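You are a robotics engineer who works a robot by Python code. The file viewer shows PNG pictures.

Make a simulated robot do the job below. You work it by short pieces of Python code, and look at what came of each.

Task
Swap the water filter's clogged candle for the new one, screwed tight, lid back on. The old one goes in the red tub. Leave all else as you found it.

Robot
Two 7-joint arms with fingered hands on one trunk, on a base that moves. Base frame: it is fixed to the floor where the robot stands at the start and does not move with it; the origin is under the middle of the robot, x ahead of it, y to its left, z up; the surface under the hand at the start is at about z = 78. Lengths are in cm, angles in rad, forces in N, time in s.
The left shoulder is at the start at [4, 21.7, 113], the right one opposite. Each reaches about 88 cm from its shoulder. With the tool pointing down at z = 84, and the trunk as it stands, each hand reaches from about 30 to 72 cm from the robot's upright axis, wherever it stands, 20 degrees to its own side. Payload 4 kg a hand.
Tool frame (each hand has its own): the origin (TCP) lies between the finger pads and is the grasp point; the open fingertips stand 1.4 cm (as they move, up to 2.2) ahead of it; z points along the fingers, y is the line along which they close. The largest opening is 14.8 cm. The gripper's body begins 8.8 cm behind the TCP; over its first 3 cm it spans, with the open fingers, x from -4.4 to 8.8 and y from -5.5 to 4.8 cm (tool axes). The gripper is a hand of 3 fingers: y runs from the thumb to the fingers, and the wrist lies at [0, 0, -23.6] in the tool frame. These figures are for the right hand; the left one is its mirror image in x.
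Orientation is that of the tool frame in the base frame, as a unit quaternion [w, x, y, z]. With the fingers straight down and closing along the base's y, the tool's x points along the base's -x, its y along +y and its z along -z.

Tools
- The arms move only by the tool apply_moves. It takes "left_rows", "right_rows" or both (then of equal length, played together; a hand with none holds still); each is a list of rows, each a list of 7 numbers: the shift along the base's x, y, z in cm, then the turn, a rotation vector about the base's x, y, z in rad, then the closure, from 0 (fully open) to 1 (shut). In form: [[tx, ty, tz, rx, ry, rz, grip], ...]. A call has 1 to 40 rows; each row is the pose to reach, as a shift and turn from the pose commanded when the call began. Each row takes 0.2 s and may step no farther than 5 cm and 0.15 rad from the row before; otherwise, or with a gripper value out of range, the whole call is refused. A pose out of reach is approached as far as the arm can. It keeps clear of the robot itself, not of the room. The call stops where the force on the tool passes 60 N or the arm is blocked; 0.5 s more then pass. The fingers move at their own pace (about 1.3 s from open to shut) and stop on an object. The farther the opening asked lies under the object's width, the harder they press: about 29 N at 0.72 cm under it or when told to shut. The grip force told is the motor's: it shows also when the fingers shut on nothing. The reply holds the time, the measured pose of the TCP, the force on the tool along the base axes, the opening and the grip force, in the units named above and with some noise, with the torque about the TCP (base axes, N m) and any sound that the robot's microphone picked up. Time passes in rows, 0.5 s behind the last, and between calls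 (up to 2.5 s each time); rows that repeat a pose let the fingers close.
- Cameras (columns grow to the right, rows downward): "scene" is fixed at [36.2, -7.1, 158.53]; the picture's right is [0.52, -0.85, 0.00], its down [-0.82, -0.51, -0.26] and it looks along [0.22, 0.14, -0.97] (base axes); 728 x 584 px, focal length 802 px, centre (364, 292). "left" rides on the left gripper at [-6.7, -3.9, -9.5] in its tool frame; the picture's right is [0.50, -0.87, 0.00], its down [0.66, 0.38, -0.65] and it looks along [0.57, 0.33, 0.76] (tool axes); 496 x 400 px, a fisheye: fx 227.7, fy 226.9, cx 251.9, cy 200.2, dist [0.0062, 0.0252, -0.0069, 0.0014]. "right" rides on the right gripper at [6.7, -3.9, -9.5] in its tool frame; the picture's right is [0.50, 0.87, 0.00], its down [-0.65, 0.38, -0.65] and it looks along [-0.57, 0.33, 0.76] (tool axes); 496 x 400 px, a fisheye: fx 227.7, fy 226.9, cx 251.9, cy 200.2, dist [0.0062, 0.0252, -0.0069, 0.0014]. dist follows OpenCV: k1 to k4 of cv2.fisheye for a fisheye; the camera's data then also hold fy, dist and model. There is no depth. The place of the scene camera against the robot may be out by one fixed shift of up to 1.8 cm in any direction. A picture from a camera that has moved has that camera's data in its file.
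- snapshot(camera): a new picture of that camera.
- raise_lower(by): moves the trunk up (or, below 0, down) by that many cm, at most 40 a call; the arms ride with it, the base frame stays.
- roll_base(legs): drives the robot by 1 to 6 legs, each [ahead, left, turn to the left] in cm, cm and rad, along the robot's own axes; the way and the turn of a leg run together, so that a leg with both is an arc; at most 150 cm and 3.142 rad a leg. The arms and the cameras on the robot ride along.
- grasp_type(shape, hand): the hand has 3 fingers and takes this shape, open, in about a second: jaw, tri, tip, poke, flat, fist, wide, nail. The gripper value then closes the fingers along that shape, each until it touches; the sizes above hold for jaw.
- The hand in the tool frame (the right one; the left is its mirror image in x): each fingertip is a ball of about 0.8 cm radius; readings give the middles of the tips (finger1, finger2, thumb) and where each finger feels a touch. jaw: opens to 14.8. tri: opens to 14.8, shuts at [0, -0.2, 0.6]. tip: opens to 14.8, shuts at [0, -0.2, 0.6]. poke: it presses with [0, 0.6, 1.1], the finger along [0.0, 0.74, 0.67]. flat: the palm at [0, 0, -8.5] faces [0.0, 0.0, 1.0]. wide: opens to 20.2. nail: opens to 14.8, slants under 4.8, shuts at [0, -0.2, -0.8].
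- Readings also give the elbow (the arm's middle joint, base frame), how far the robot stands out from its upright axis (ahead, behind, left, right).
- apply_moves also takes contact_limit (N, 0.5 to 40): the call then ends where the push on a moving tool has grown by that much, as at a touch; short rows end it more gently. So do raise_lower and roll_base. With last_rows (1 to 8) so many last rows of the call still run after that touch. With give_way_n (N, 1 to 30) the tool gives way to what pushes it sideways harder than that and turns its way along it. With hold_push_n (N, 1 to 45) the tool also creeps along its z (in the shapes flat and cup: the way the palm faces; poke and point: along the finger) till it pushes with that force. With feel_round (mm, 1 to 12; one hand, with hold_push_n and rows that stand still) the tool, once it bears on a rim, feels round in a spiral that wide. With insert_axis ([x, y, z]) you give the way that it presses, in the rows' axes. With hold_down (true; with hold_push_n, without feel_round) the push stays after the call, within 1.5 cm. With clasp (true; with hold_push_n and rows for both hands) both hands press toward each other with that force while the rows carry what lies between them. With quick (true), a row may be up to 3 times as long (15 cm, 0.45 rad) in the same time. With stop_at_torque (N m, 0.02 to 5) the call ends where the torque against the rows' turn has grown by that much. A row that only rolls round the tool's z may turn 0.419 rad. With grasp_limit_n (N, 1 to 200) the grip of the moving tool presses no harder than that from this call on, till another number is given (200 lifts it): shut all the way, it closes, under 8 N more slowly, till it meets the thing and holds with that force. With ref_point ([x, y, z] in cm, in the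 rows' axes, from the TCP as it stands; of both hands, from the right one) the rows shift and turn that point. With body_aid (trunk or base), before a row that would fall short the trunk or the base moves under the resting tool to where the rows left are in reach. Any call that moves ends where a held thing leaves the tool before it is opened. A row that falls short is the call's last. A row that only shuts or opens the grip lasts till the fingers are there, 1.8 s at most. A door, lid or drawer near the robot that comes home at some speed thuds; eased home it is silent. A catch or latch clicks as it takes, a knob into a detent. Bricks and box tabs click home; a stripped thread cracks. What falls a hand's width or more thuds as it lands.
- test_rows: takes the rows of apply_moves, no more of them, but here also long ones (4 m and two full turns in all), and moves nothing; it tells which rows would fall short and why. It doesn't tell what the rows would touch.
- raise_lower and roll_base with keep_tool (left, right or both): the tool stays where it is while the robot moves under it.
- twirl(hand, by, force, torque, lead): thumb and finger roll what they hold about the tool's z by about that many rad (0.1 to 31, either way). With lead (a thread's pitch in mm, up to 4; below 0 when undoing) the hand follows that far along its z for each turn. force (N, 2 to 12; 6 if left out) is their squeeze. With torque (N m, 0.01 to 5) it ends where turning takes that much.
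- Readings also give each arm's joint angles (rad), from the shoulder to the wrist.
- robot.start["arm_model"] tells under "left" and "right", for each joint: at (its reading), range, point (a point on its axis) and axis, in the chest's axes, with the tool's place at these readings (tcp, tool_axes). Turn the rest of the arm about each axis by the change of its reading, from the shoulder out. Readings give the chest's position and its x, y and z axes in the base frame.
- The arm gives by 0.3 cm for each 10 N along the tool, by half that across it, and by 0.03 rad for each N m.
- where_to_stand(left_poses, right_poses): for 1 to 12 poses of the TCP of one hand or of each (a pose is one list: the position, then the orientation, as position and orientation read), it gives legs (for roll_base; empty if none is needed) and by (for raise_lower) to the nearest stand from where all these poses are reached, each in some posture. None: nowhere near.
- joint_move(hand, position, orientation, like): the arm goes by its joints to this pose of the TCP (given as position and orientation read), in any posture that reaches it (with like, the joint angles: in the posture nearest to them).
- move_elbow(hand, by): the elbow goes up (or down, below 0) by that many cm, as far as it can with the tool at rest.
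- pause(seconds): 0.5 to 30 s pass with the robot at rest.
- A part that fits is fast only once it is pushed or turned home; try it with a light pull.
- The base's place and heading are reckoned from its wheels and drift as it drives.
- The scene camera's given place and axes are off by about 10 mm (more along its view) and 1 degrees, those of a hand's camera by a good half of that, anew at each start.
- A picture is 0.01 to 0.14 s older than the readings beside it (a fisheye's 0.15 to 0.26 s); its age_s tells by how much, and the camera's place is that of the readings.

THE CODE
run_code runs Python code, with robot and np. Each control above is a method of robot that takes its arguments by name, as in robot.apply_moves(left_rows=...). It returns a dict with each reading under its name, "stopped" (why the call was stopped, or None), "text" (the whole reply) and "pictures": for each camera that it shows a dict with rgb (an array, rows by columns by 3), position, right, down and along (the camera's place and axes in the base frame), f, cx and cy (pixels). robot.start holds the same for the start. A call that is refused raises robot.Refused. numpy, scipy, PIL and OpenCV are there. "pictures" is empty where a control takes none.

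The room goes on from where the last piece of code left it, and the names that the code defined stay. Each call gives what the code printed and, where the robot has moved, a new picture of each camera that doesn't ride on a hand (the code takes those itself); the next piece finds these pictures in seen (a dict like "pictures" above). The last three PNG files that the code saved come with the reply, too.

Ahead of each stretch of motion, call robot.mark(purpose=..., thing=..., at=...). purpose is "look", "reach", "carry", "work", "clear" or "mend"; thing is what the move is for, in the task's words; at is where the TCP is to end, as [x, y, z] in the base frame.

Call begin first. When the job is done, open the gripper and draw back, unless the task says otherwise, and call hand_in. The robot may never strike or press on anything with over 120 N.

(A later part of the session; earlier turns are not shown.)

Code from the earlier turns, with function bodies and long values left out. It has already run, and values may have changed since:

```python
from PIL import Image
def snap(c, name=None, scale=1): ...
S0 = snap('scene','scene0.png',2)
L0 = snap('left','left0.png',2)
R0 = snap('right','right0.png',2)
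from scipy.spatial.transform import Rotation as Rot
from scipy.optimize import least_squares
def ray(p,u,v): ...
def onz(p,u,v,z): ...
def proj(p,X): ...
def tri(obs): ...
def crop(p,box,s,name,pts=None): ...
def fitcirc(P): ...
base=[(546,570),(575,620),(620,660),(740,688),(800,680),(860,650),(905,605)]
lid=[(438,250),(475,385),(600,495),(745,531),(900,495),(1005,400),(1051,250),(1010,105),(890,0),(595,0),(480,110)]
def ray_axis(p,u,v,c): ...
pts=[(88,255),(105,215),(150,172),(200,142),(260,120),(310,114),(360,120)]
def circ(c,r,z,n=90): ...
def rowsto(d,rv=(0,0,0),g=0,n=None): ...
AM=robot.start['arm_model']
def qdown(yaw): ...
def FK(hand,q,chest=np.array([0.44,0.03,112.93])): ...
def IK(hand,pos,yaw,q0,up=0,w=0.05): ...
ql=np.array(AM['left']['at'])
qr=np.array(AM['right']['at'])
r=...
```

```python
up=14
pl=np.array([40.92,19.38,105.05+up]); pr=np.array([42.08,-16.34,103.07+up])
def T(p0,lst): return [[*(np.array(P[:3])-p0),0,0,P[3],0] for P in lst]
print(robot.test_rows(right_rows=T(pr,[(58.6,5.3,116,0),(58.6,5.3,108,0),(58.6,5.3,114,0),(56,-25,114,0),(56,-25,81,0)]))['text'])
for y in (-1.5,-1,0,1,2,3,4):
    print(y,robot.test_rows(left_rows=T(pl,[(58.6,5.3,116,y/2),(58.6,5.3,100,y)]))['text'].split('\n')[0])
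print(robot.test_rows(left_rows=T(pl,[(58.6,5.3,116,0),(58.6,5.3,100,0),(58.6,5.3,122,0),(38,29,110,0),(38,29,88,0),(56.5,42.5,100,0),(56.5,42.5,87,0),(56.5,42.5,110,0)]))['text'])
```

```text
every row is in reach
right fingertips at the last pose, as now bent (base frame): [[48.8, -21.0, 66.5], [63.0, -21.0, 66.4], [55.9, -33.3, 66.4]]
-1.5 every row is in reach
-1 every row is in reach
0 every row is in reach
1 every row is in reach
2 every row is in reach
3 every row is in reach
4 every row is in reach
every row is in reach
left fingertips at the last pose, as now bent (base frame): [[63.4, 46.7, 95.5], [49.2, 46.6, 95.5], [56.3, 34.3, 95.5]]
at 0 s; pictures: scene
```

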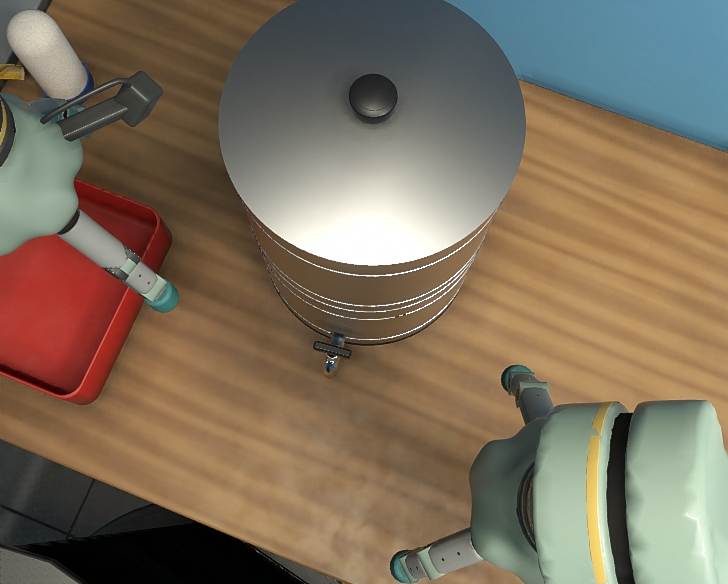

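```python
def show(r,h=None):
    for l in r['text'].split('\n'):
        if h is None or not l.startswith({'left':'right_','right':'left_'}[h]):
            if not l.startswith(('chest axes','stands out','trunk travel')): print(l)
robot.mark(purpose='reach',thing='filter lid',at=[42.1,-16.3,117.1])
r=robot.raise_lower(by=14); show(r); last=r
S1=snap('scene'); L1=snap('left','b.png',2); R1=snap('right','a.png',2)
```

```text
time_s: 2.4
left_position: [40.87, 19.39, 119.03]
left_orientation: [-0.001, 0.001, 1.0, 0.0]
left_ft_force: [-0.6, 0.9, -0.4]
left_torque: [-0.01, -0.02, -0.01]
left_width: 14.8
left_gripper_force: 0.1
left_shape: jaw
left_fingertips: [[-7.11, 4.15, 0.58], [7.07, 4.15, 0.55], [-0.04, -8.21, 0.6]]
left_joint angles: [1.873, 0.768, -1.424, 2.035, -2.009, 2.232, -1.045]
left_elbow: [30.8, 44.9, 135.86]
right_position: [42.23, -16.44, 117.0]
right_orientation: [-0.002, 0.0, 1.0, 0.0]
right_ft_force: [-0.5, -0.8, 0.1]
right_torque: [0.02, 0.01, 0.01]
right_width: 14.79
right_gripper_force: 0.0
right_shape: jaw
right_fingertips: [[7.11, 4.12, 0.53], [-7.11, 4.06, 0.55], [-0.08, -8.13, 0.58]]
right_joint angles: [1.742, 0.674, -1.325, 2.005, -2.143, 2.309, 2.108]
right_elbow: [33.69, -41.97, 132.84]
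robot x, y, heading: [0.0, -0.15, -0.002]
chest position: [0.63, -0.04, 126.98]
at 2 s; pictures: scene, b.png, a.png
```

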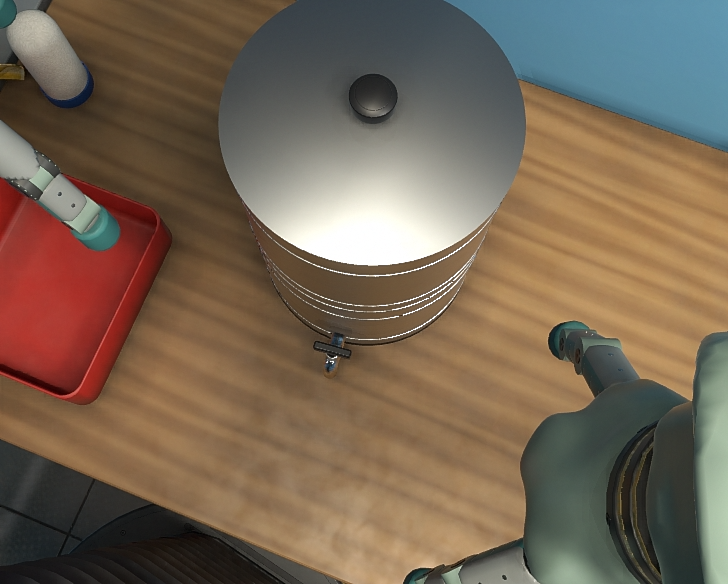

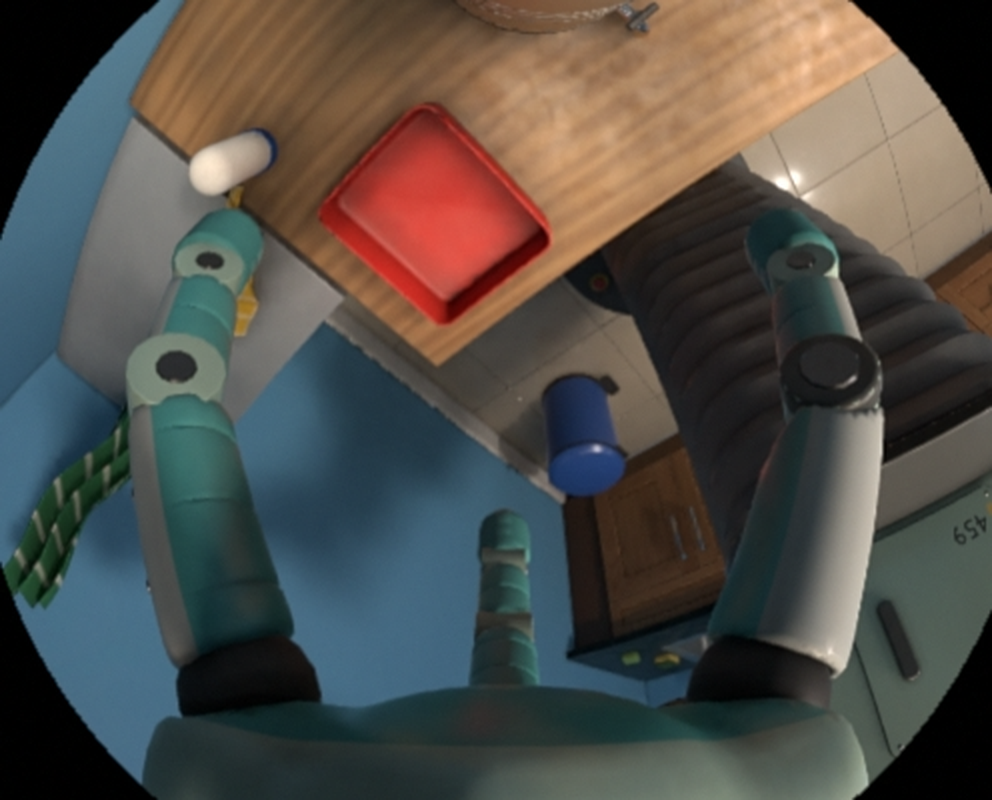

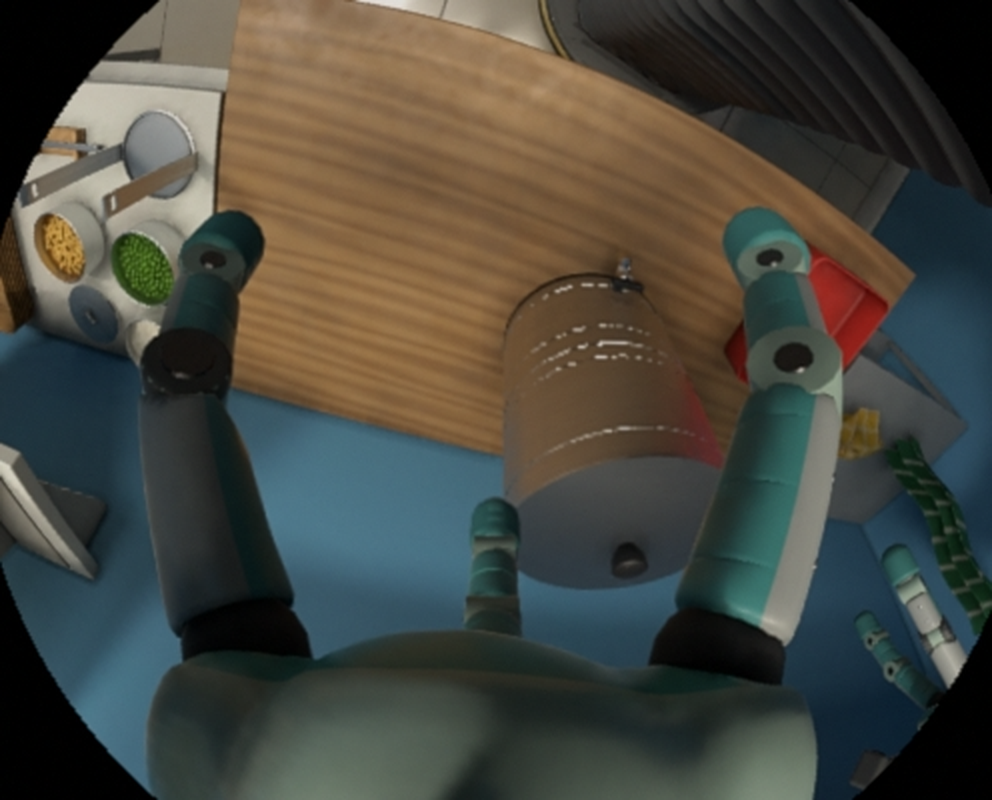

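```python
crop(R1,(240,210,380,310),7,'a.png',np.r_[proj(R1,circ((58.5,5.5),11.1,106)),proj(R1,circ((58.5,5.5),1.6,109.7,16))])
crop(S1,(0,0,120,120),8,'b.png')
crop(L1,(80,50,160,110),12,'c.png')
print(tri([(S1,373.3,95.4),(R1,629/2,564/2)]))
print('candle top sphere',tri([(L0,20+232/6,50+378/6),(L1,211/2,174/2)]))
```

```text
(array([ 60.63,   7.05, 107.11]), [np.float64(0.061783899046507725), np.float64(0.06178389904651153)])
candle top sphere (array([56.53, 43.35, 87.67]), [np.float64(0.0735178714057331), np.float64(0.07351787140572527)])
at 2 s; pictures: a.png, b.png, c.png
```

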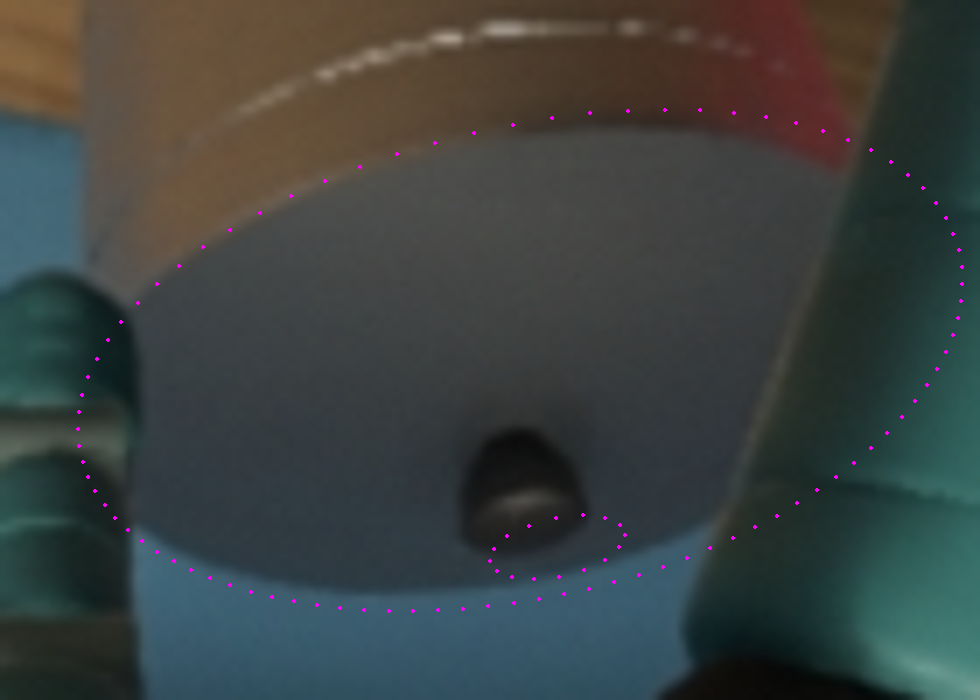

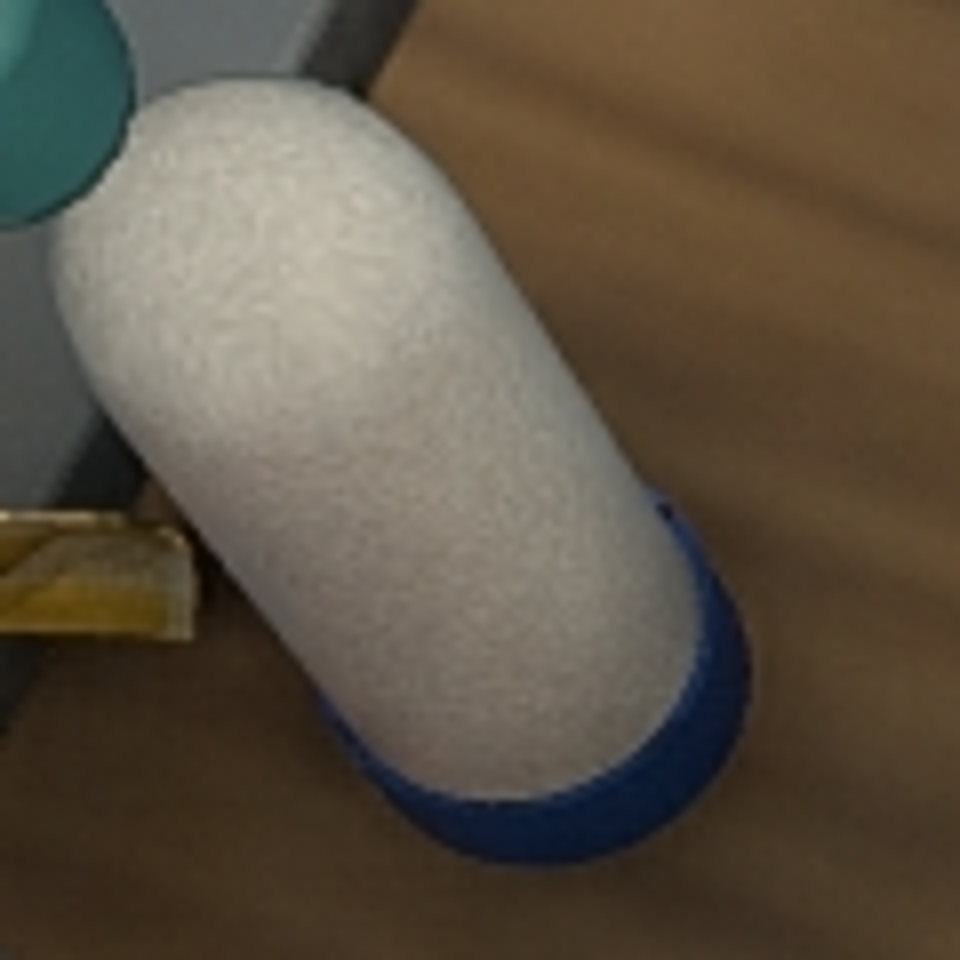

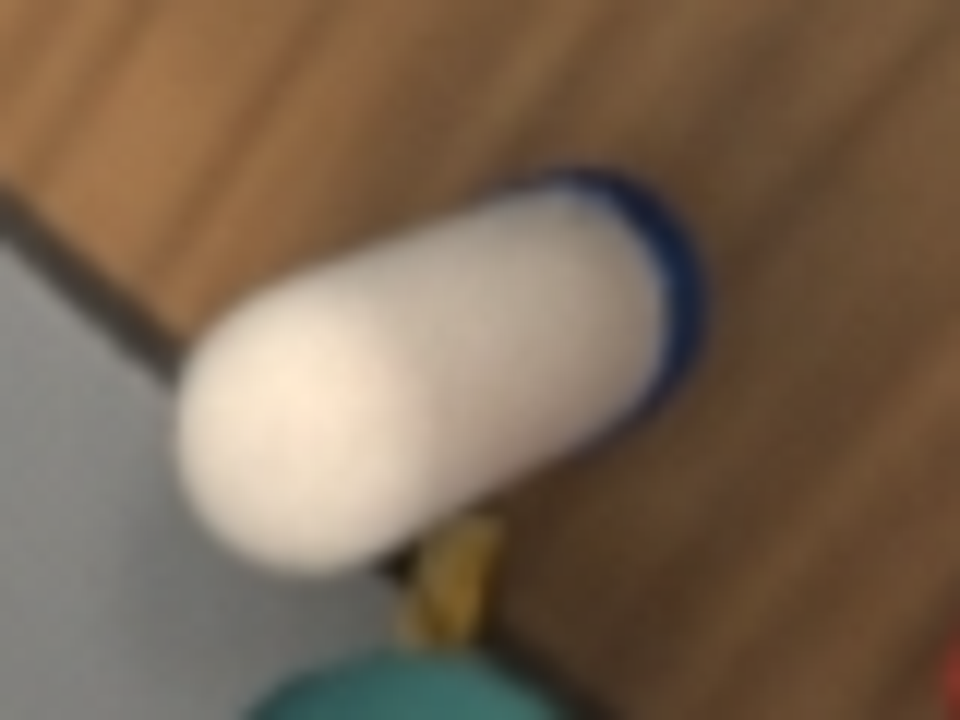

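```python
from scipy.interpolate import PchipInterpolator
def Rof(r,h):
    q=r[h+'_orientation']; return Rot.from_quat([q[1],q[2],q[3],q[0]])
def yawof(r,h):
    return (Rof(r,h)*Rot.from_quat([0,1,0,0]).inv()).as_rotvec()
def path(wps,g0,vmax=3.6,wmax=0.12,n=None,nmin=3):
    # wps: list of [dx,dy,dz,rx,ry,rz,g] relative to the start; smooth rows through them
    W=np.array([[0,0,0,0,0,0,g0]]+[list(w) for w in wps],float)
    seg=np.maximum.reduce([np.linalg.norm(np.diff(W[:,:3],axis=0),axis=1)/vmax,np.linalg.norm(np.diff(W[:,3:6],axis=0),axis=1)/wmax,np.abs(np.diff(W[:,6]))/0.15,np.full(len(W)-1,1e-3)])
    s=np.r_[0,np.cumsum(seg)]; f=PchipInterpolator(s,W,axis=0)
    N=n or max(nmin,int(np.ceil(s[-1]*1.25)))
    while True:
        u=np.arange(1,N+1)/N
        a=0.2; v=1/(1-a)
        e=np.where(u<a,v*u**2/(2*a),np.where(u>1-a,1-v*(1-u)**2/(2*a),v*(u-a/2)))
        rows=f(e*s[-1]); D=np.diff(np.r_[W[:1],rows],axis=0)
        pure=np.abs(W[:,:5]).max()<1e-9
        if n or (np.linalg.norm(D[:,:3],axis=1).max()<4.8 and np.linalg.norm(D[:,3:6],axis=1).max()<(0.41 if pure else 0.146)): break
        N+=1
    rows[:,6]=np.clip(rows[:,6],0,1)
    return rows.tolist()
def P(h,r=None): return np.array((r or last)[h+'_position'],float)
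tgt=np.array([58.9,5.3,114.5])
robot.mark(purpose='reach',thing='filter lid',at=tgt.tolist())
d=tgt-P('right')
rows=path([[*d,0,0,0,0.45]],0)
last=robot.apply_moves(right_rows=rows); show(last,'right'); gR=0.45
S2=snap('scene'); R2=snap('right','a.png',2); L2=snap('left')
```

```text
time_s: 5.8
right_position: [58.56, 5.29, 114.66]
right_orientation: [-0.001, 0.0, 1.0, 0.0]
right_ft_force: [0.6, 0.5, 0.4]
right_torque: [0.04, 0.02, 0.01]
right_width: 8.14
right_gripper_force: 0.1
right_shape: jaw
right_fingertips: [[4.17, 2.48, 0.61], [-4.28, 2.36, 0.59], [-0.02, -4.79, 0.53]]
right_joint angles: [1.759, -0.096, -1.513, 0.831, -2.199, 2.136, 1.773]
right_elbow: [39.25, -15.07, 133.93]
right joints allow a turn about the tool's z of: [1.396, -4.712]
robot x, y, heading: [0.0, -0.15, -0.002]
chest position: [0.69, 0.28, 126.97]
at 6 s; pictures: scene, a.png
```

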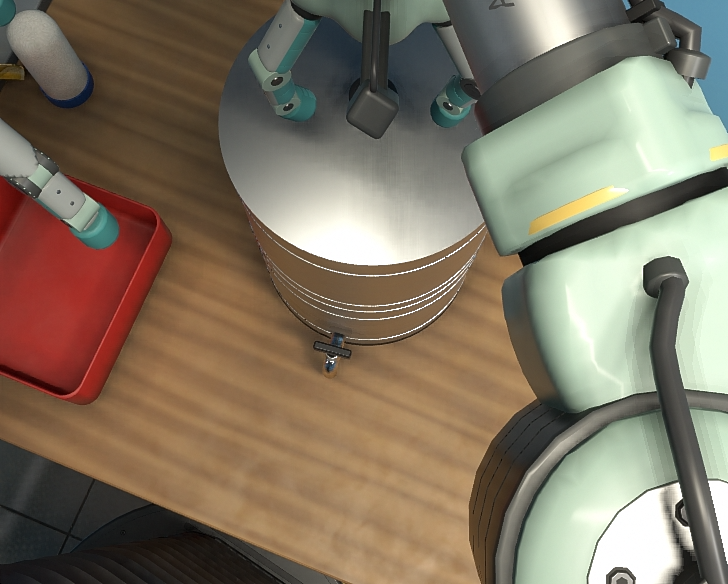

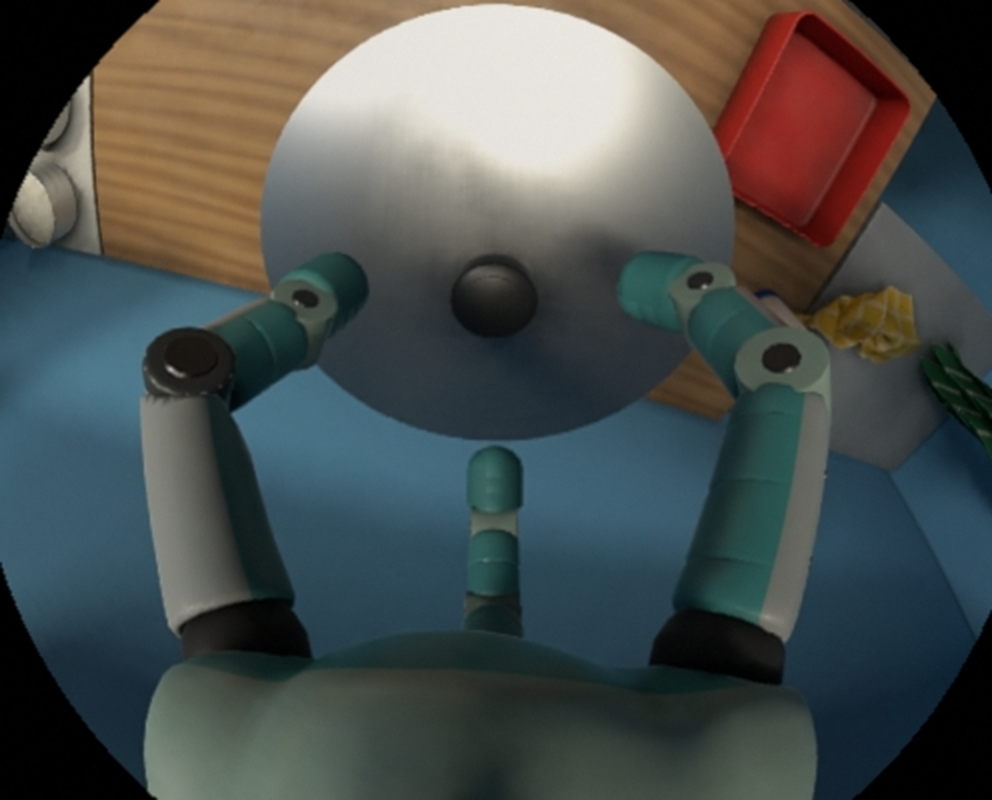

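```python
def tips(r,h): return P(h,r)+Rof(r,h).apply(np.array(r[h+'_fingertips']))
r2=last
print(proj(R2,tips(last,'right'))*2)
print('scene',proj(S2,tips(last,'right')))
rim2=[(497,4),(400,22),(330,67),(280,140),(261,220),(268,285),(330,385),(400,423),(497,440),(590,425),(665,380),(735,225),(715,135),(665,65),(590,19)]
for z in (104,105,106,107):
    print(z,fitcirc([onz(R2,u/2-.25,v/2-.25,z) for u,v in rim2]))
for z in (107,108,109,110):
    print('knob',z,fitcirc([onz(R2,u/2-.25,v/2-.25,z) for u,v in [(451,300),(494,338),(538,300),(494,264)]]))
print(tri([(R2,247,150),(R1,240+524/7-.5,210+515/7-.5)]))
crop(R2,(140,100,360,270),5,'a.png',proj(R2,tips(last,'right')))
crop(S2,(240,0,500,150),4,'b.png',proj(S2,tips(last,'right')))
```

```text
[[667.06 303.86]
 [500.12 485.27]
 [340.91 304.4 ]]
scene [[312.25 111.72]
 [385.52   9.35]
 [449.88 114.62]]
104 (array([59.74,  5.53]), np.float64(11.938625565641448), array([-0.06, -0.01, -0.02, -0.14, -0.1 ,  0.04,  0.33, -0.01, -0.2 , -0.04,  0.01, -0.  ,  0.03,  0.1 ,  0.06]))
105 (array([59.35,  5.33]), np.float64(11.344368444404855), array([-0.06, -0.01, -0.02, -0.13, -0.09,  0.04,  0.32, -0.01, -0.19, -0.03,  0.01, -0.  ,  0.03,  0.1 ,  0.06]))
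106 (array([58.96,  5.12]), np.float64(10.75011132316854), array([-0.05, -0.01, -0.02, -0.12, -0.09,  0.04,  0.3 , -0.01, -0.18, -0.03,  0.01, -0.  ,  0.03,  0.09,  0.06]))
107 (array([58.57,  4.92]), np.float64(10.155854201932067), array([-0.05, -0.01, -0.02, -0.12, -0.08,  0.03,  0.28, -0.01, -0.17, -0.03,  0.01, -0.  ,  0.02,  0.09,  0.05]))
knob 107 (array([60.07,  5.71]), np.float64(1.8213856805345283), array([ 0.02, -0.02,  0.02, -0.03]))
knob 108 (array([59.59,  5.46]), np.float64(1.714809572838819), array([ 0.02, -0.02,  0.02, -0.02]))
knob 109 (array([59.11,  5.21]), np.float64(1.60823346514155), array([ 0.02, -0.02,  0.02, -0.02]))
knob 110 (array([58.63,  4.96]), np.float64(1.5016573574467582), array([ 0.02, -0.02,  0.02, -0.02]))
(array([ 59.24,   5.32, 108.47]), [np.float64(0.04026371379528809), np.float64(0.04026371379528617)])
at 6 s; pictures: a.png, b.png
```

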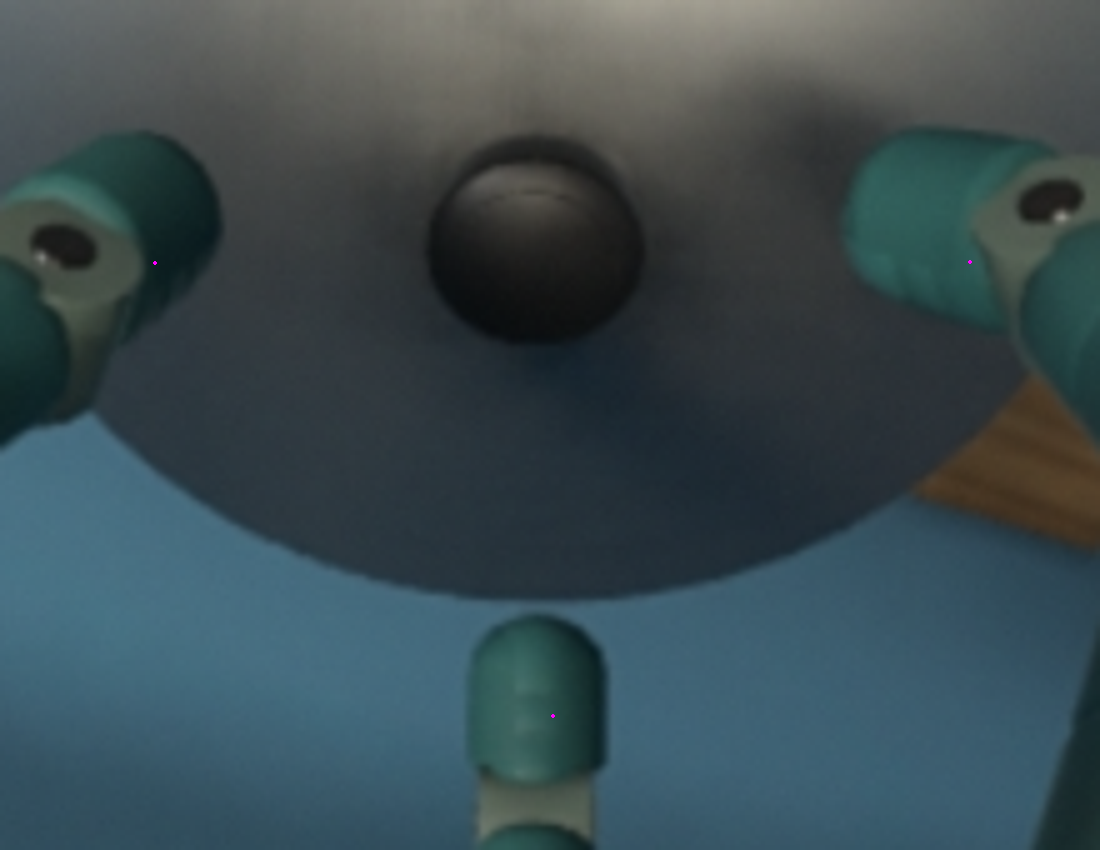

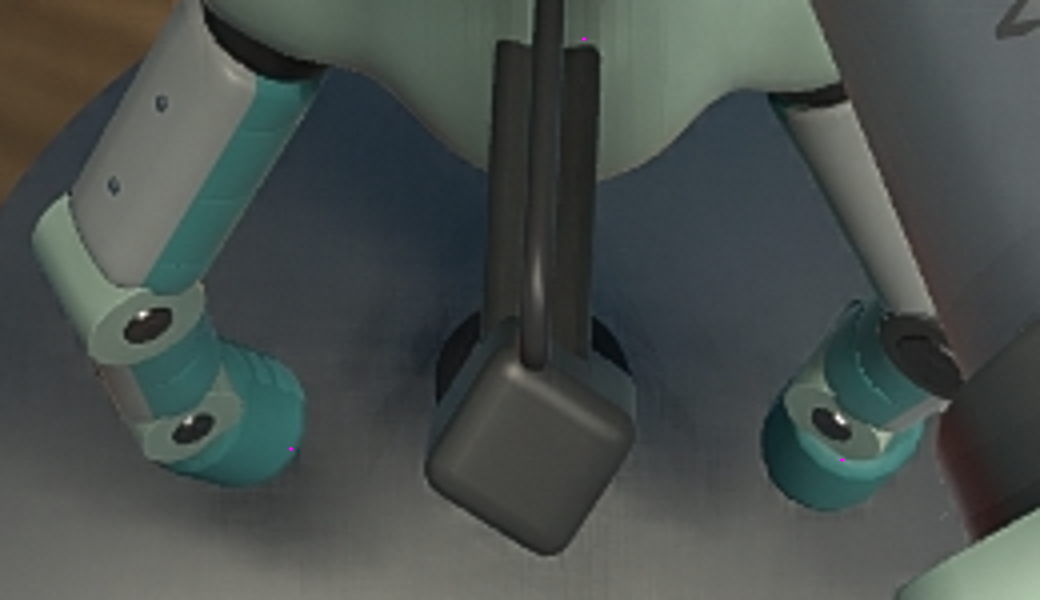

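```python
def tile(items,name,s=8,w=60):
    W=Image.new('RGB',(w*s*len(items),w*s))
    for i,(p,u,v) in enumerate(items):
        W.paste(Image.fromarray(p['rgb']).crop((u,v,u+w,v+w)).resize((w*s,w*s),Image.BICUBIC),(i*w*s,0))
    W.save(name)
tile([(R1,85,95),(R1,220,235),(R1,355,95)],'a.png')
tile([(L1,85,95),(L1,220,235),(L1,365,95)],'b.png')
```

```text
at 6 s; pictures: a.png, b.png
```

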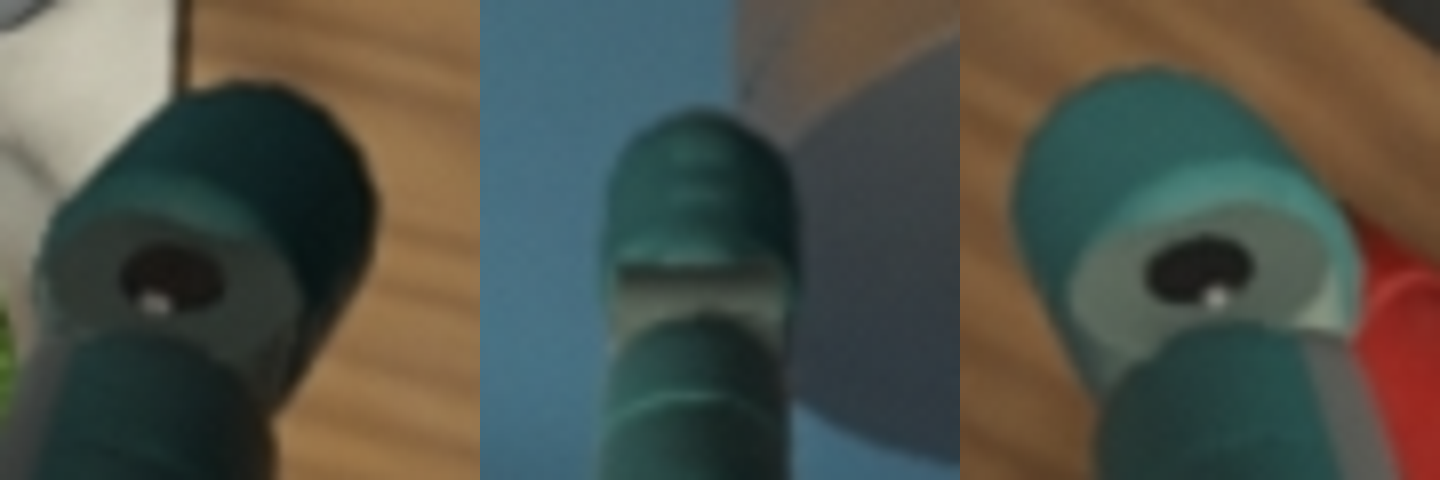

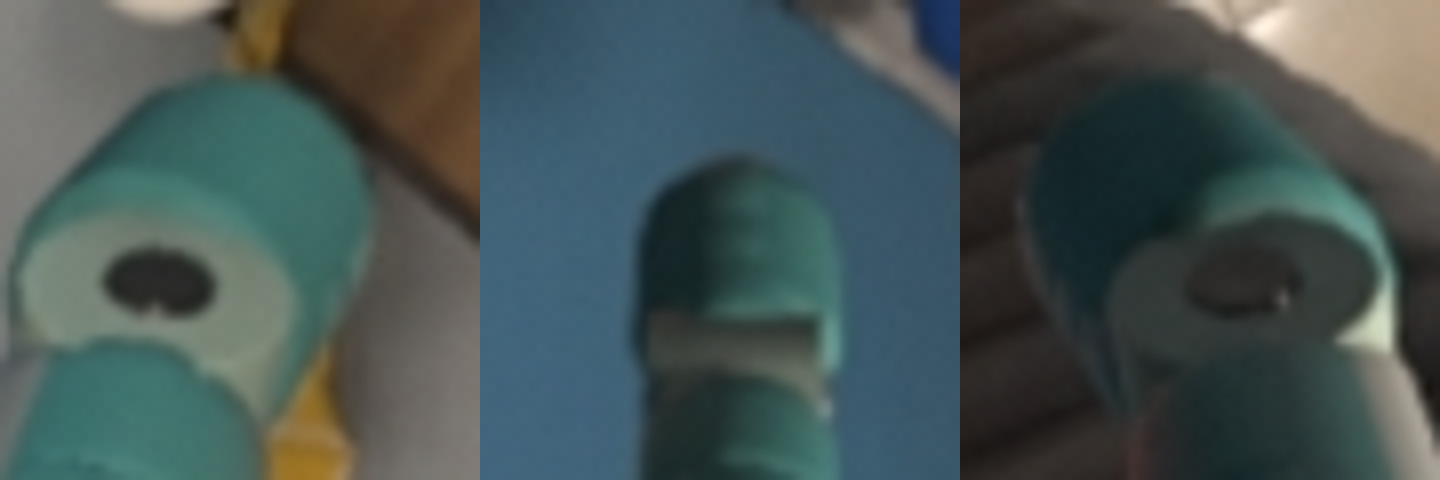

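```python
r1=r  # readings after the raise
def px(u0,v0,i,x,y,s=8,w=60): return (u0+(x-i*w*s)/s-0.5, v0+y/s-0.5)
obsR1=[px(355,95,2,1148,205),px(220,235,1,700,205),px(85,95,0,248,213)]
obsL1=[px(85,95,0,238,208),px(220,235,1,741,255),px(365,95,2,1162,207)]
obsR2=[(140+928/5-.5,100+213/5-.5),(140+538/5-.5,100+683/5-.5),(140+135/5-.5,100+215/5-.5)]
print(np.array(obsR1)-proj(R1,tips(r1,'right')))
print(np.array(obsL1)-proj(L1,tips(r1,'left')))
print(np.array(obsR2)-proj(R2,tips(r2,'right')))
```

```text
[[-13.87 -12.81]
 [ -4.87 -11.38]
 [  0.66 -12.81]]
[[-1.53 -3.81]
 [-0.15  0.23]
 [-0.86 -3.7 ]]
[[-8.43 -9.83]
 [-2.96 -6.53]
 [-3.95 -9.7 ]]
at 6 s; pictures: none, as the robot has not moved
```

```python
r0=robot.start
def corr(p,c):
    # c: shift along (right,down,along), turn about them
    B=np.array([p['right'],p['down'],p['along']],float).T
    U,_,Vt=np.linalg.svd(B); B=U@Vt
    B2=B@Rot.from_rotvec(c[3:6]).as_matrix()
    q=dict(p); q['position']=np.array(p['position'])+B@c[:3]; q['right'],q['down'],q['along']=B2.T
    return q
h2=lambda u,v:(u/2-.25,v/2-.25)
views={'S0':('s',S0),'S1':('s',S1),'S2':('s',S2),'L0':('l',L0),'L1':('l',L1),'R0':('r',R0),'R1':('r',R1),'R2':('r',R2)}
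known=[]
for X,o in zip(tips(r1,'right'),obsR1): known.append(('R1',X,o,2.))
for X,o in zip(tips(r2,'right'),obsR2): known.append(('R2',X,o,2.))
for X,o in zip(tips(r1,'left'),obsL1): known.append(('L1',X,o,2.))
print(proj(S0,tips(r0,'right'))*2,proj(S0,tips(r0,'left'))*2,proj(S1,tips(r1,'right')),proj(S1,tips(r1,'left')))
known+= [('S0',tips(r0,'right')[1],h2(1033,760),2.5),('S0',tips(r0,'right')[0],h2(811,1133),2.5),
 ('S2',tips(r2,'right')[0],(240+238/4-.5,420/4-.5),2.5),('S2',tips(r2,'right')[2],(240+828/4-.5,445/4-.5),2.5)]
```

```text
[[ 840.37 1129.58]
 [1047.57  766.29]
 [1269.51 1138.38]] [[186.58 277.88]
 [-58.17 595.32]
 [351.28 607.9 ]] [[442.54 582.99]
 [576.89 343.06]
 [729.78 588.86]] [[  12.2    30.36]
 [-155.36  231.65]
 [ 114.72  239.87]]
at 6 s; pictures: none, as the robot has not moved
```

```python
known+=[('S0',tips(r0,'left')[2],h2(327,595),2.5),('S1',tips(r1,'left')[2],(97,228),2.5),('S1',tips(r1,'right')[1],(567,340),2.5)]
free={
 'tcorner':[('L0',h2(425,437)),('L1',h2(438,365)),('R0',h2(978,325)),('R1',h2(916,275)),('R2',h2(936,93))],
 'knob':[('S1',(372.8,95)),('R1',(240+524/7-.5,210+515/7-.5)),('R2',(140+536/5-.5,100+250/5-.5))],
 'ctop':[('S1',(255/8-.5,275/8-.5)),('L0',(20+235/6-.5,50+378/6-.5)),('L1',(80+308/12-.5,50+447/12-.5))],
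 'tap':[('S1',(332,348.5)),('R0',(230+405/4-.5,140+160/4-.5)),('R1',h2(627,285)),('L1',h2(641,17))],
}
circs={ 'base':[('S1',[h2(*b) for b in base]),('R0',[(230+u/4-.5,140+v/4-.5) for u,v in pts]),('L0',[(220+u/6-.5,v/6-.5) for u,v in [(100,4),(200,40),(340,58),(480,42),(585,5)]])],
 'lid':[('S1',[h2(*b) for b in lid]),('R2',[h2(*b) for b in rim2 if b!=(330,385)]),('R1',[(240+u/7-.5,210+v/7-.5) for u,v in [(150,285),(300,195),(500,135),(680,128),(835,172),(140,530),(260,580),(400,594),(560,577),(710,522)]])]}
def circ_res(p,uv,c,rad,z):
    out=[]
    for u,v in uv:
        X=onz(p,u,v,z); e=(X[:2]-c)/np.linalg.norm(X[:2]-c)
        q=proj(p,[[*(c+e*rad),z],[*(c+e*rad+0.05*np.array([-e[1],e[0]])),z]]); t=q[1]-q[0]; t/=np.linalg.norm(t)
        out.append((np.array([u,v])-q[0])@np.array([-t[1],t[0]]))
    return out
names=list(free)
def unpack(x): return {'s':x[0:6],'l':x[6:12],'r':x[12:18]},x[18:23],x[23:].reshape(-1,3)
def resid(x):
    C,g,F=unpack(x); V={k:corr(p,C[c]) for k,(c,p) in views.items()}; o=[]
    o+=list(C['s'][:3]/1.2)+list(C['s'][3:]/0.015)
    for c in 'lr': o+=list(C[c][:3]/0.45)+list(C[c][3:]/0.009)
    for k,X,uv,s in known: o+=list((proj(V[k],X)[0]-uv)/s)
    for n,X in zip(names,F):
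        for k,uv in free[n]: o+=list((proj(V[k],X)[0]-uv)/1.2)
    for k,uv in circs['base']: o+=list(np.array(circ_res(V[k],uv,g[:2],g[2],F[0][2]+0.2))/1.0)
    for k,uv in circs['lid']: o+=list(np.array(circ_res(V[k],uv,g[:2],g[3],g[4]))/1.0)
    o+=list((F[1][:2]-g[:2])/0.1); o.append((F[0][2]-78)/0.7)
    return np.array(o)
x0=np.r_[np.zeros(18),59,5.3,10.9,11.1,106,20,42,78,59,5.3,108.5,56.5,43,88,47,3,81]
s=least_squares(resid,x0,loss='soft_l1'); C,g,F=unpack(s.x)
np.set_printoptions(precision=3)
print(C,g,dict(zip(names,F))); print(np.round(s.fun,1))
```

```text
{'s': array([ 0.466,  0.131,  0.848, -0.003,  0.004, -0.018]), 'l': array([ 0.117,  0.224,  0.06 ,  0.007, -0.005, -0.003]), 'r': array([ 0.428,  0.542, -0.453, -0.011, -0.004,  0.002])} [ 59.025   5.638  10.621  10.717 106.811] {'tcorner': array([20.214, 41.915, 78.408]), 'knob': array([ 59.062,   5.642, 109.783]), 'ctop': array([56.874, 43.548, 87.664]), 'tap': array([47.095,  2.032, 83.922])}
[ 0.4  0.1  0.7 -0.2  0.3 -1.2  0.3  0.5  0.1  0.7 -0.5 -0.3  1.   1.2 -1.  -1.3 -0.5  0.2  1.3  0.9  0.4  0.5 -0.5  2.2 -0.8 -0.6 -1.  -2.3  0.3 -0.1  0.5
  0.4 -0.2 -0.6  0.2  0.3 -0.9  1.2  0.  -0.5  1.7 -0.8 -1.2 -1.  -0.5 -0.5  0.3  0.3  0.2  1.1  0.1  0.8  0.4  0.  -0.7  0.4  0.1  0.2 -0.1 -0.1  0.6  0.5
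  1.   0.3  0.5  0.2 -0.5  0.5 -0.5 -0.4 -0.2 -0.6  0.  -0.1 -0.1 -0.2  0.9 -0.2  0.1 -0.5 -0.2  1.   1.5 -1.1 -0.1 -0.   0.2 -0.9 -0.6 -1.2 -0.9  0.2  0.7
  0.8 -0.3 -0.2 -0.1  0.   0.5 -0.7  0.6 -0.4  0.6  1.  -0.4 -1.1  0.4  0.5  0.7 -2.  -0.6  0.2  0.1 -0.9 -0.3  1.1  0.9 -0.3  0.4  0.2 -0.5 -0.2  0.8  0.6
  0.4  0.1  0.1 -0.5 -1.5 -0.  -0.3 -0.5 -0.3 -0.9  0.4  0.   0.6]
at 6 s; pictures: none, as the robot has not moved
```

```python
CAL=C; FC=g[:2].copy()
cS=lambda p:corr(p,CAL['s']); cL=lambda p:corr(p,CAL['l']); cR=lambda p:corr(p,CAL['r'])
p=cR(R1); o,d=ray(p,240+521/7-.5,210+428/7-.5); e=d[:2]/np.linalg.norm(d[:2])
for rr in (0.8,1.0,1.2,1.5): print(rr,ray_axis(p,240+521/7-.5,210+428/7-.5,FC-e*rr)[0], ray_axis(cR(R2),140+536/5-.5,100+135/5-.5,FC-e*rr)[0], ray_axis(cS(S1),372.5,123,FC-e*rr)[0])
crop(R1,(295,260,335,300),20,'a.png',np.r_[proj(p,circ(FC,1.58,109.8,24)),proj(p,circ(FC,1.1,107.5,24))])
```

```text
0.8 [ 58.404   5.122 107.752] [ 58.424   5.169 107.155] [ 58.375   5.236 107.436]
1.0 [ 58.269   4.974 107.864] [ 58.256   5.086 107.598] [ 58.209   5.14  107.816]
1.2 [ 58.134   4.827 107.976] [ 58.089   5.003 108.041] [ 58.044   5.044 108.196]
1.5 [ 57.931   4.606 108.145] [ 57.838   4.879 108.705] [ 57.796   4.901 108.766]
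at 6 s; pictures: a.png
```

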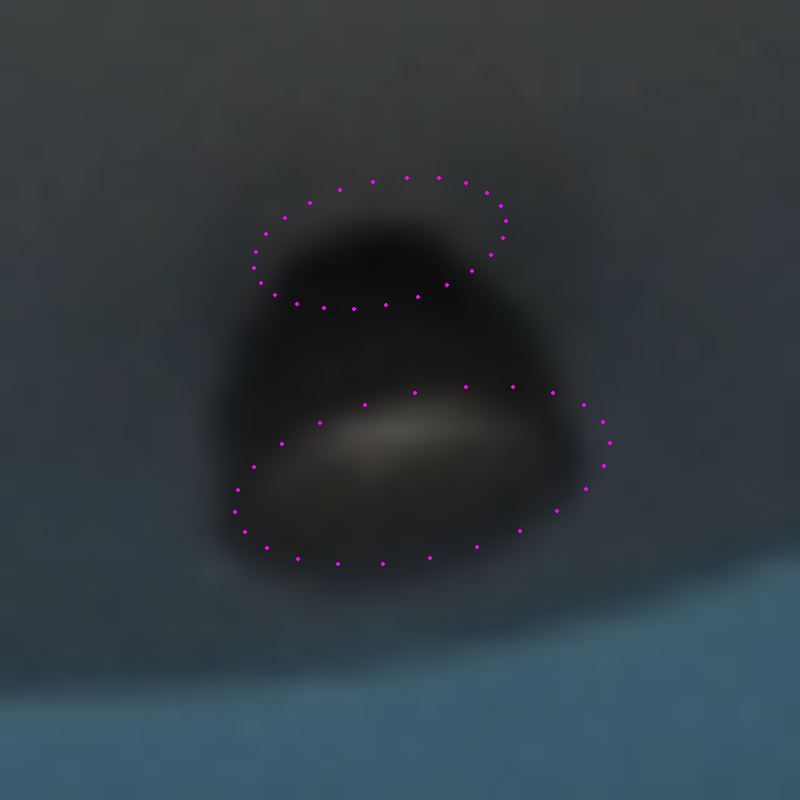

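```python
tgt=np.array([59.05,5.62,109.7])
robot.mark(purpose='reach',thing='filter lid',at=tgt.tolist())
d=tgt-P('right')
rows=path([[d[0],d[1],d[2]*0.5,0,0,0,0.53],[*d,0,0,0,0.6]],gR,n=5)
last=robot.apply_moves(right_rows=rows,contact_limit=6); show(last,'right'); print(last['stopped'])
R3=snap('right','a.png',2)
if last['stopped'] is None:
    last=robot.apply_moves(right_rows=[[0,0,0,0,0,0,1.0]],grasp_limit_n=22); gR=1.0; show(last,'right')
    R4=snap('right','b.png',2)
```

```text
time_s: 8.3
right_position: [59.2, 5.66, 109.87]
right_orientation: [-0.001, 0.0, 1.0, -0.001]
right_ft_force: [0.4, -0.1, 0.1]
right_torque: [0.01, 0.0, 0.01]
right_width: 5.96
right_gripper_force: 0.1
right_shape: jaw
right_fingertips: [[3.29, 1.95, 0.56], [-3.31, 1.87, 0.56], [-0.11, -3.79, 0.6]]
right_joint angles: [1.672, -0.101, -1.517, 0.836, -2.218, 2.053, 1.82]
right_elbow: [39.95, -15.15, 130.65]
right joints allow a turn about the tool's z of: [1.396, -4.887]
robot x, y, heading: [0.0, -0.15, -0.002]
chest position: [0.7, 0.31, 126.97]
None
time_s: 11.2
right_position: [59.11, 5.66, 109.74]
right_orientation: [-0.002, 0.0, 1.0, -0.001]
right_ft_force: [-0.5, 0.7, 0.3]
right_mean force: [0.12, 0.11, -0.02]
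right_torque: [0.01, -0.03, 0.02]
right_width: 2.59
right_gripper_force: 15.7
right_shape: jaw
right_fingertips: [[1.77, 1.06, 0.54], [-1.35, 0.81, 0.52], [0.0, -2.12, 0.57]]
right_touch: [[1.54, 0.89, 0.46], [-1.03, 0.56, 0.35], [0.01, -1.74, 0.42]]
right_joint angles: [1.672, -0.098, -1.517, 0.838, -2.218, 2.054, 1.82]
right_elbow: [39.99, -15.03, 130.68]
right joints allow a turn about the tool's z of: [1.396, -4.887]
robot x, y, heading: [0.0, -0.15, -0.002]
chest position: [0.73, 0.3, 126.97]
at 11 s; pictures: scene, a.png, b.png
```

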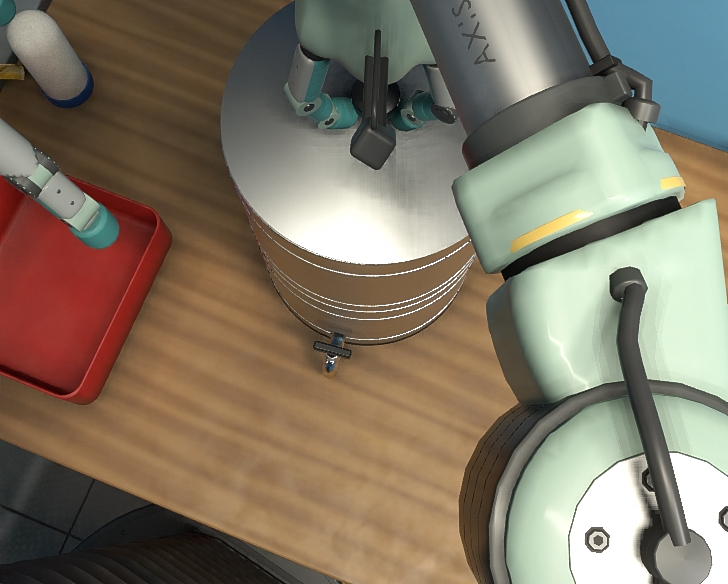

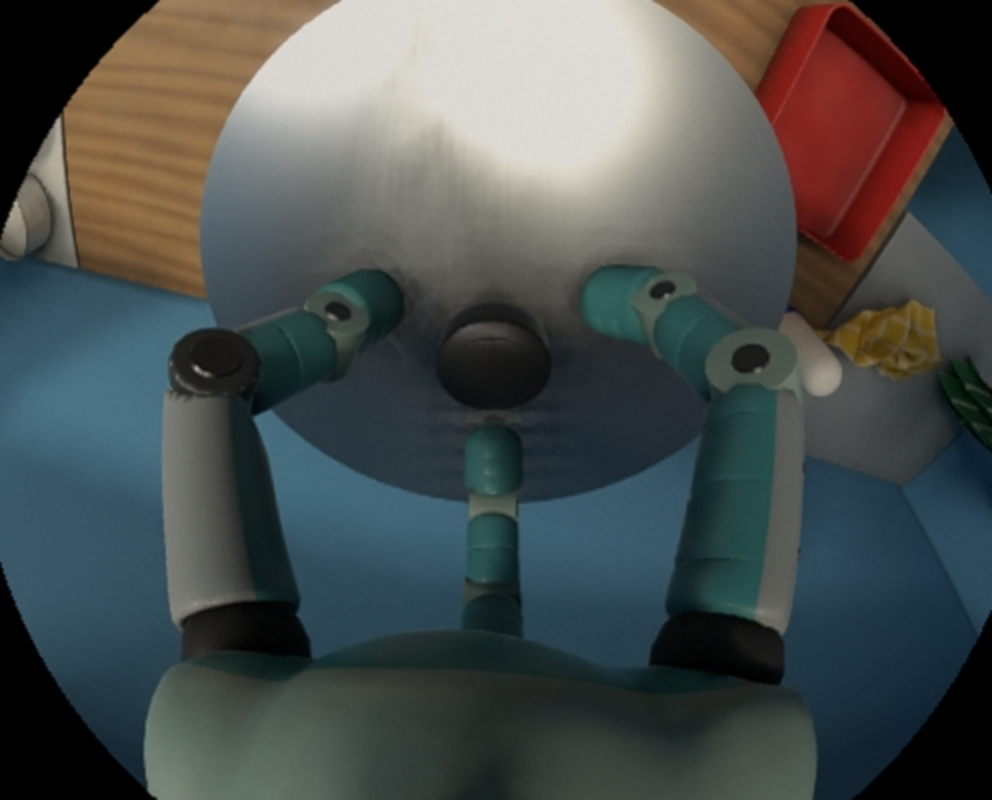

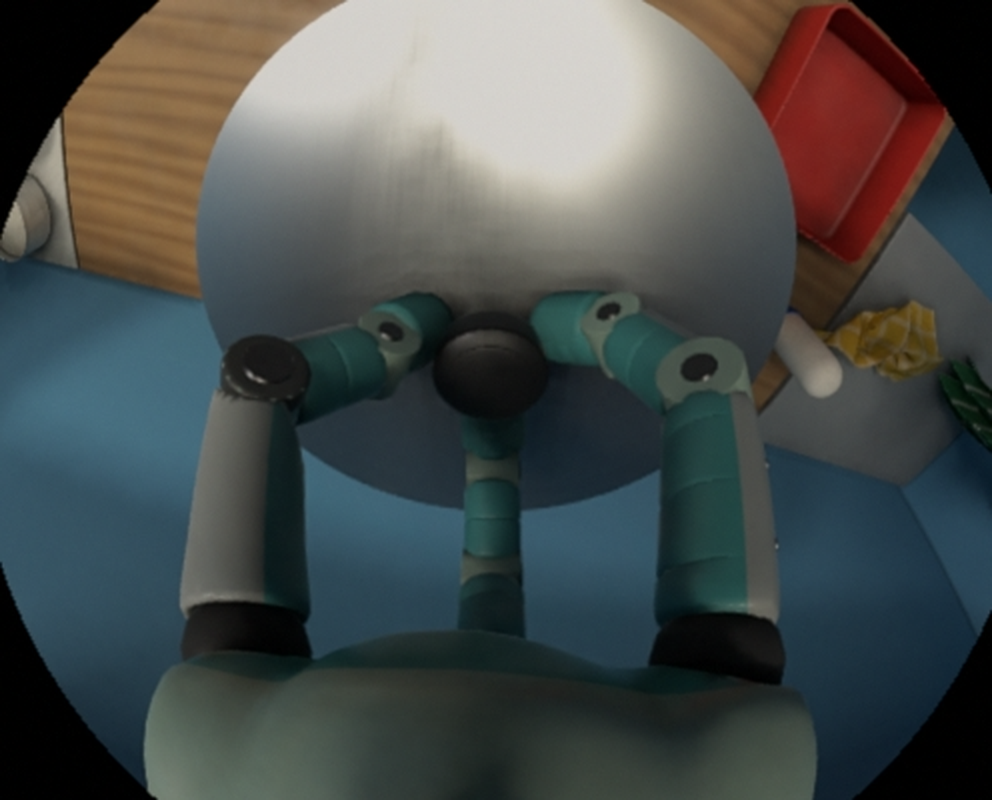

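```python
LID_HOME=P('right').copy(); r4=last
robot.mark(purpose='carry',thing='filter lid',at=(LID_HOME+[0,0,4]).tolist())
last=robot.apply_moves(right_rows=[[0,0,z,0,0,0,1] for z in (0.5,1.5,2.8,4.0)],contact_limit=15); show(last,'right'); print(last['stopped'])
R5=snap('right','a.png',2)
```

```text
time_s: 13.2
right_position: [59.08, 5.71, 113.71]
right_orientation: [-0.002, 0.0, 1.0, 0.0]
right_ft_force: [-0.2, 1.4, -2.6]
right_torque: [0.01, 0.02, 0.02]
right_width: 2.55
right_gripper_force: 22.2
right_shape: jaw
right_fingertips: [[1.69, 1.15, 0.51], [-1.35, 0.81, 0.52], [-0.06, -2.04, 0.51]]
right_touch: [[1.43, 0.9, 0.5], [-1.12, 0.56, 0.48], [-0.06, -1.76, 0.36]]
right_joint angles: [1.749, -0.12, -1.529, 0.778, -2.187, 2.114, 1.754]
right_elbow: [39.23, -14.06, 133.34]
right joints allow a turn about the tool's z of: [1.396, -4.712]
robot x, y, heading: [0.0, -0.15, -0.002]
chest position: [0.72, 0.3, 126.97]
None
at 13 s; pictures: scene, a.png
```

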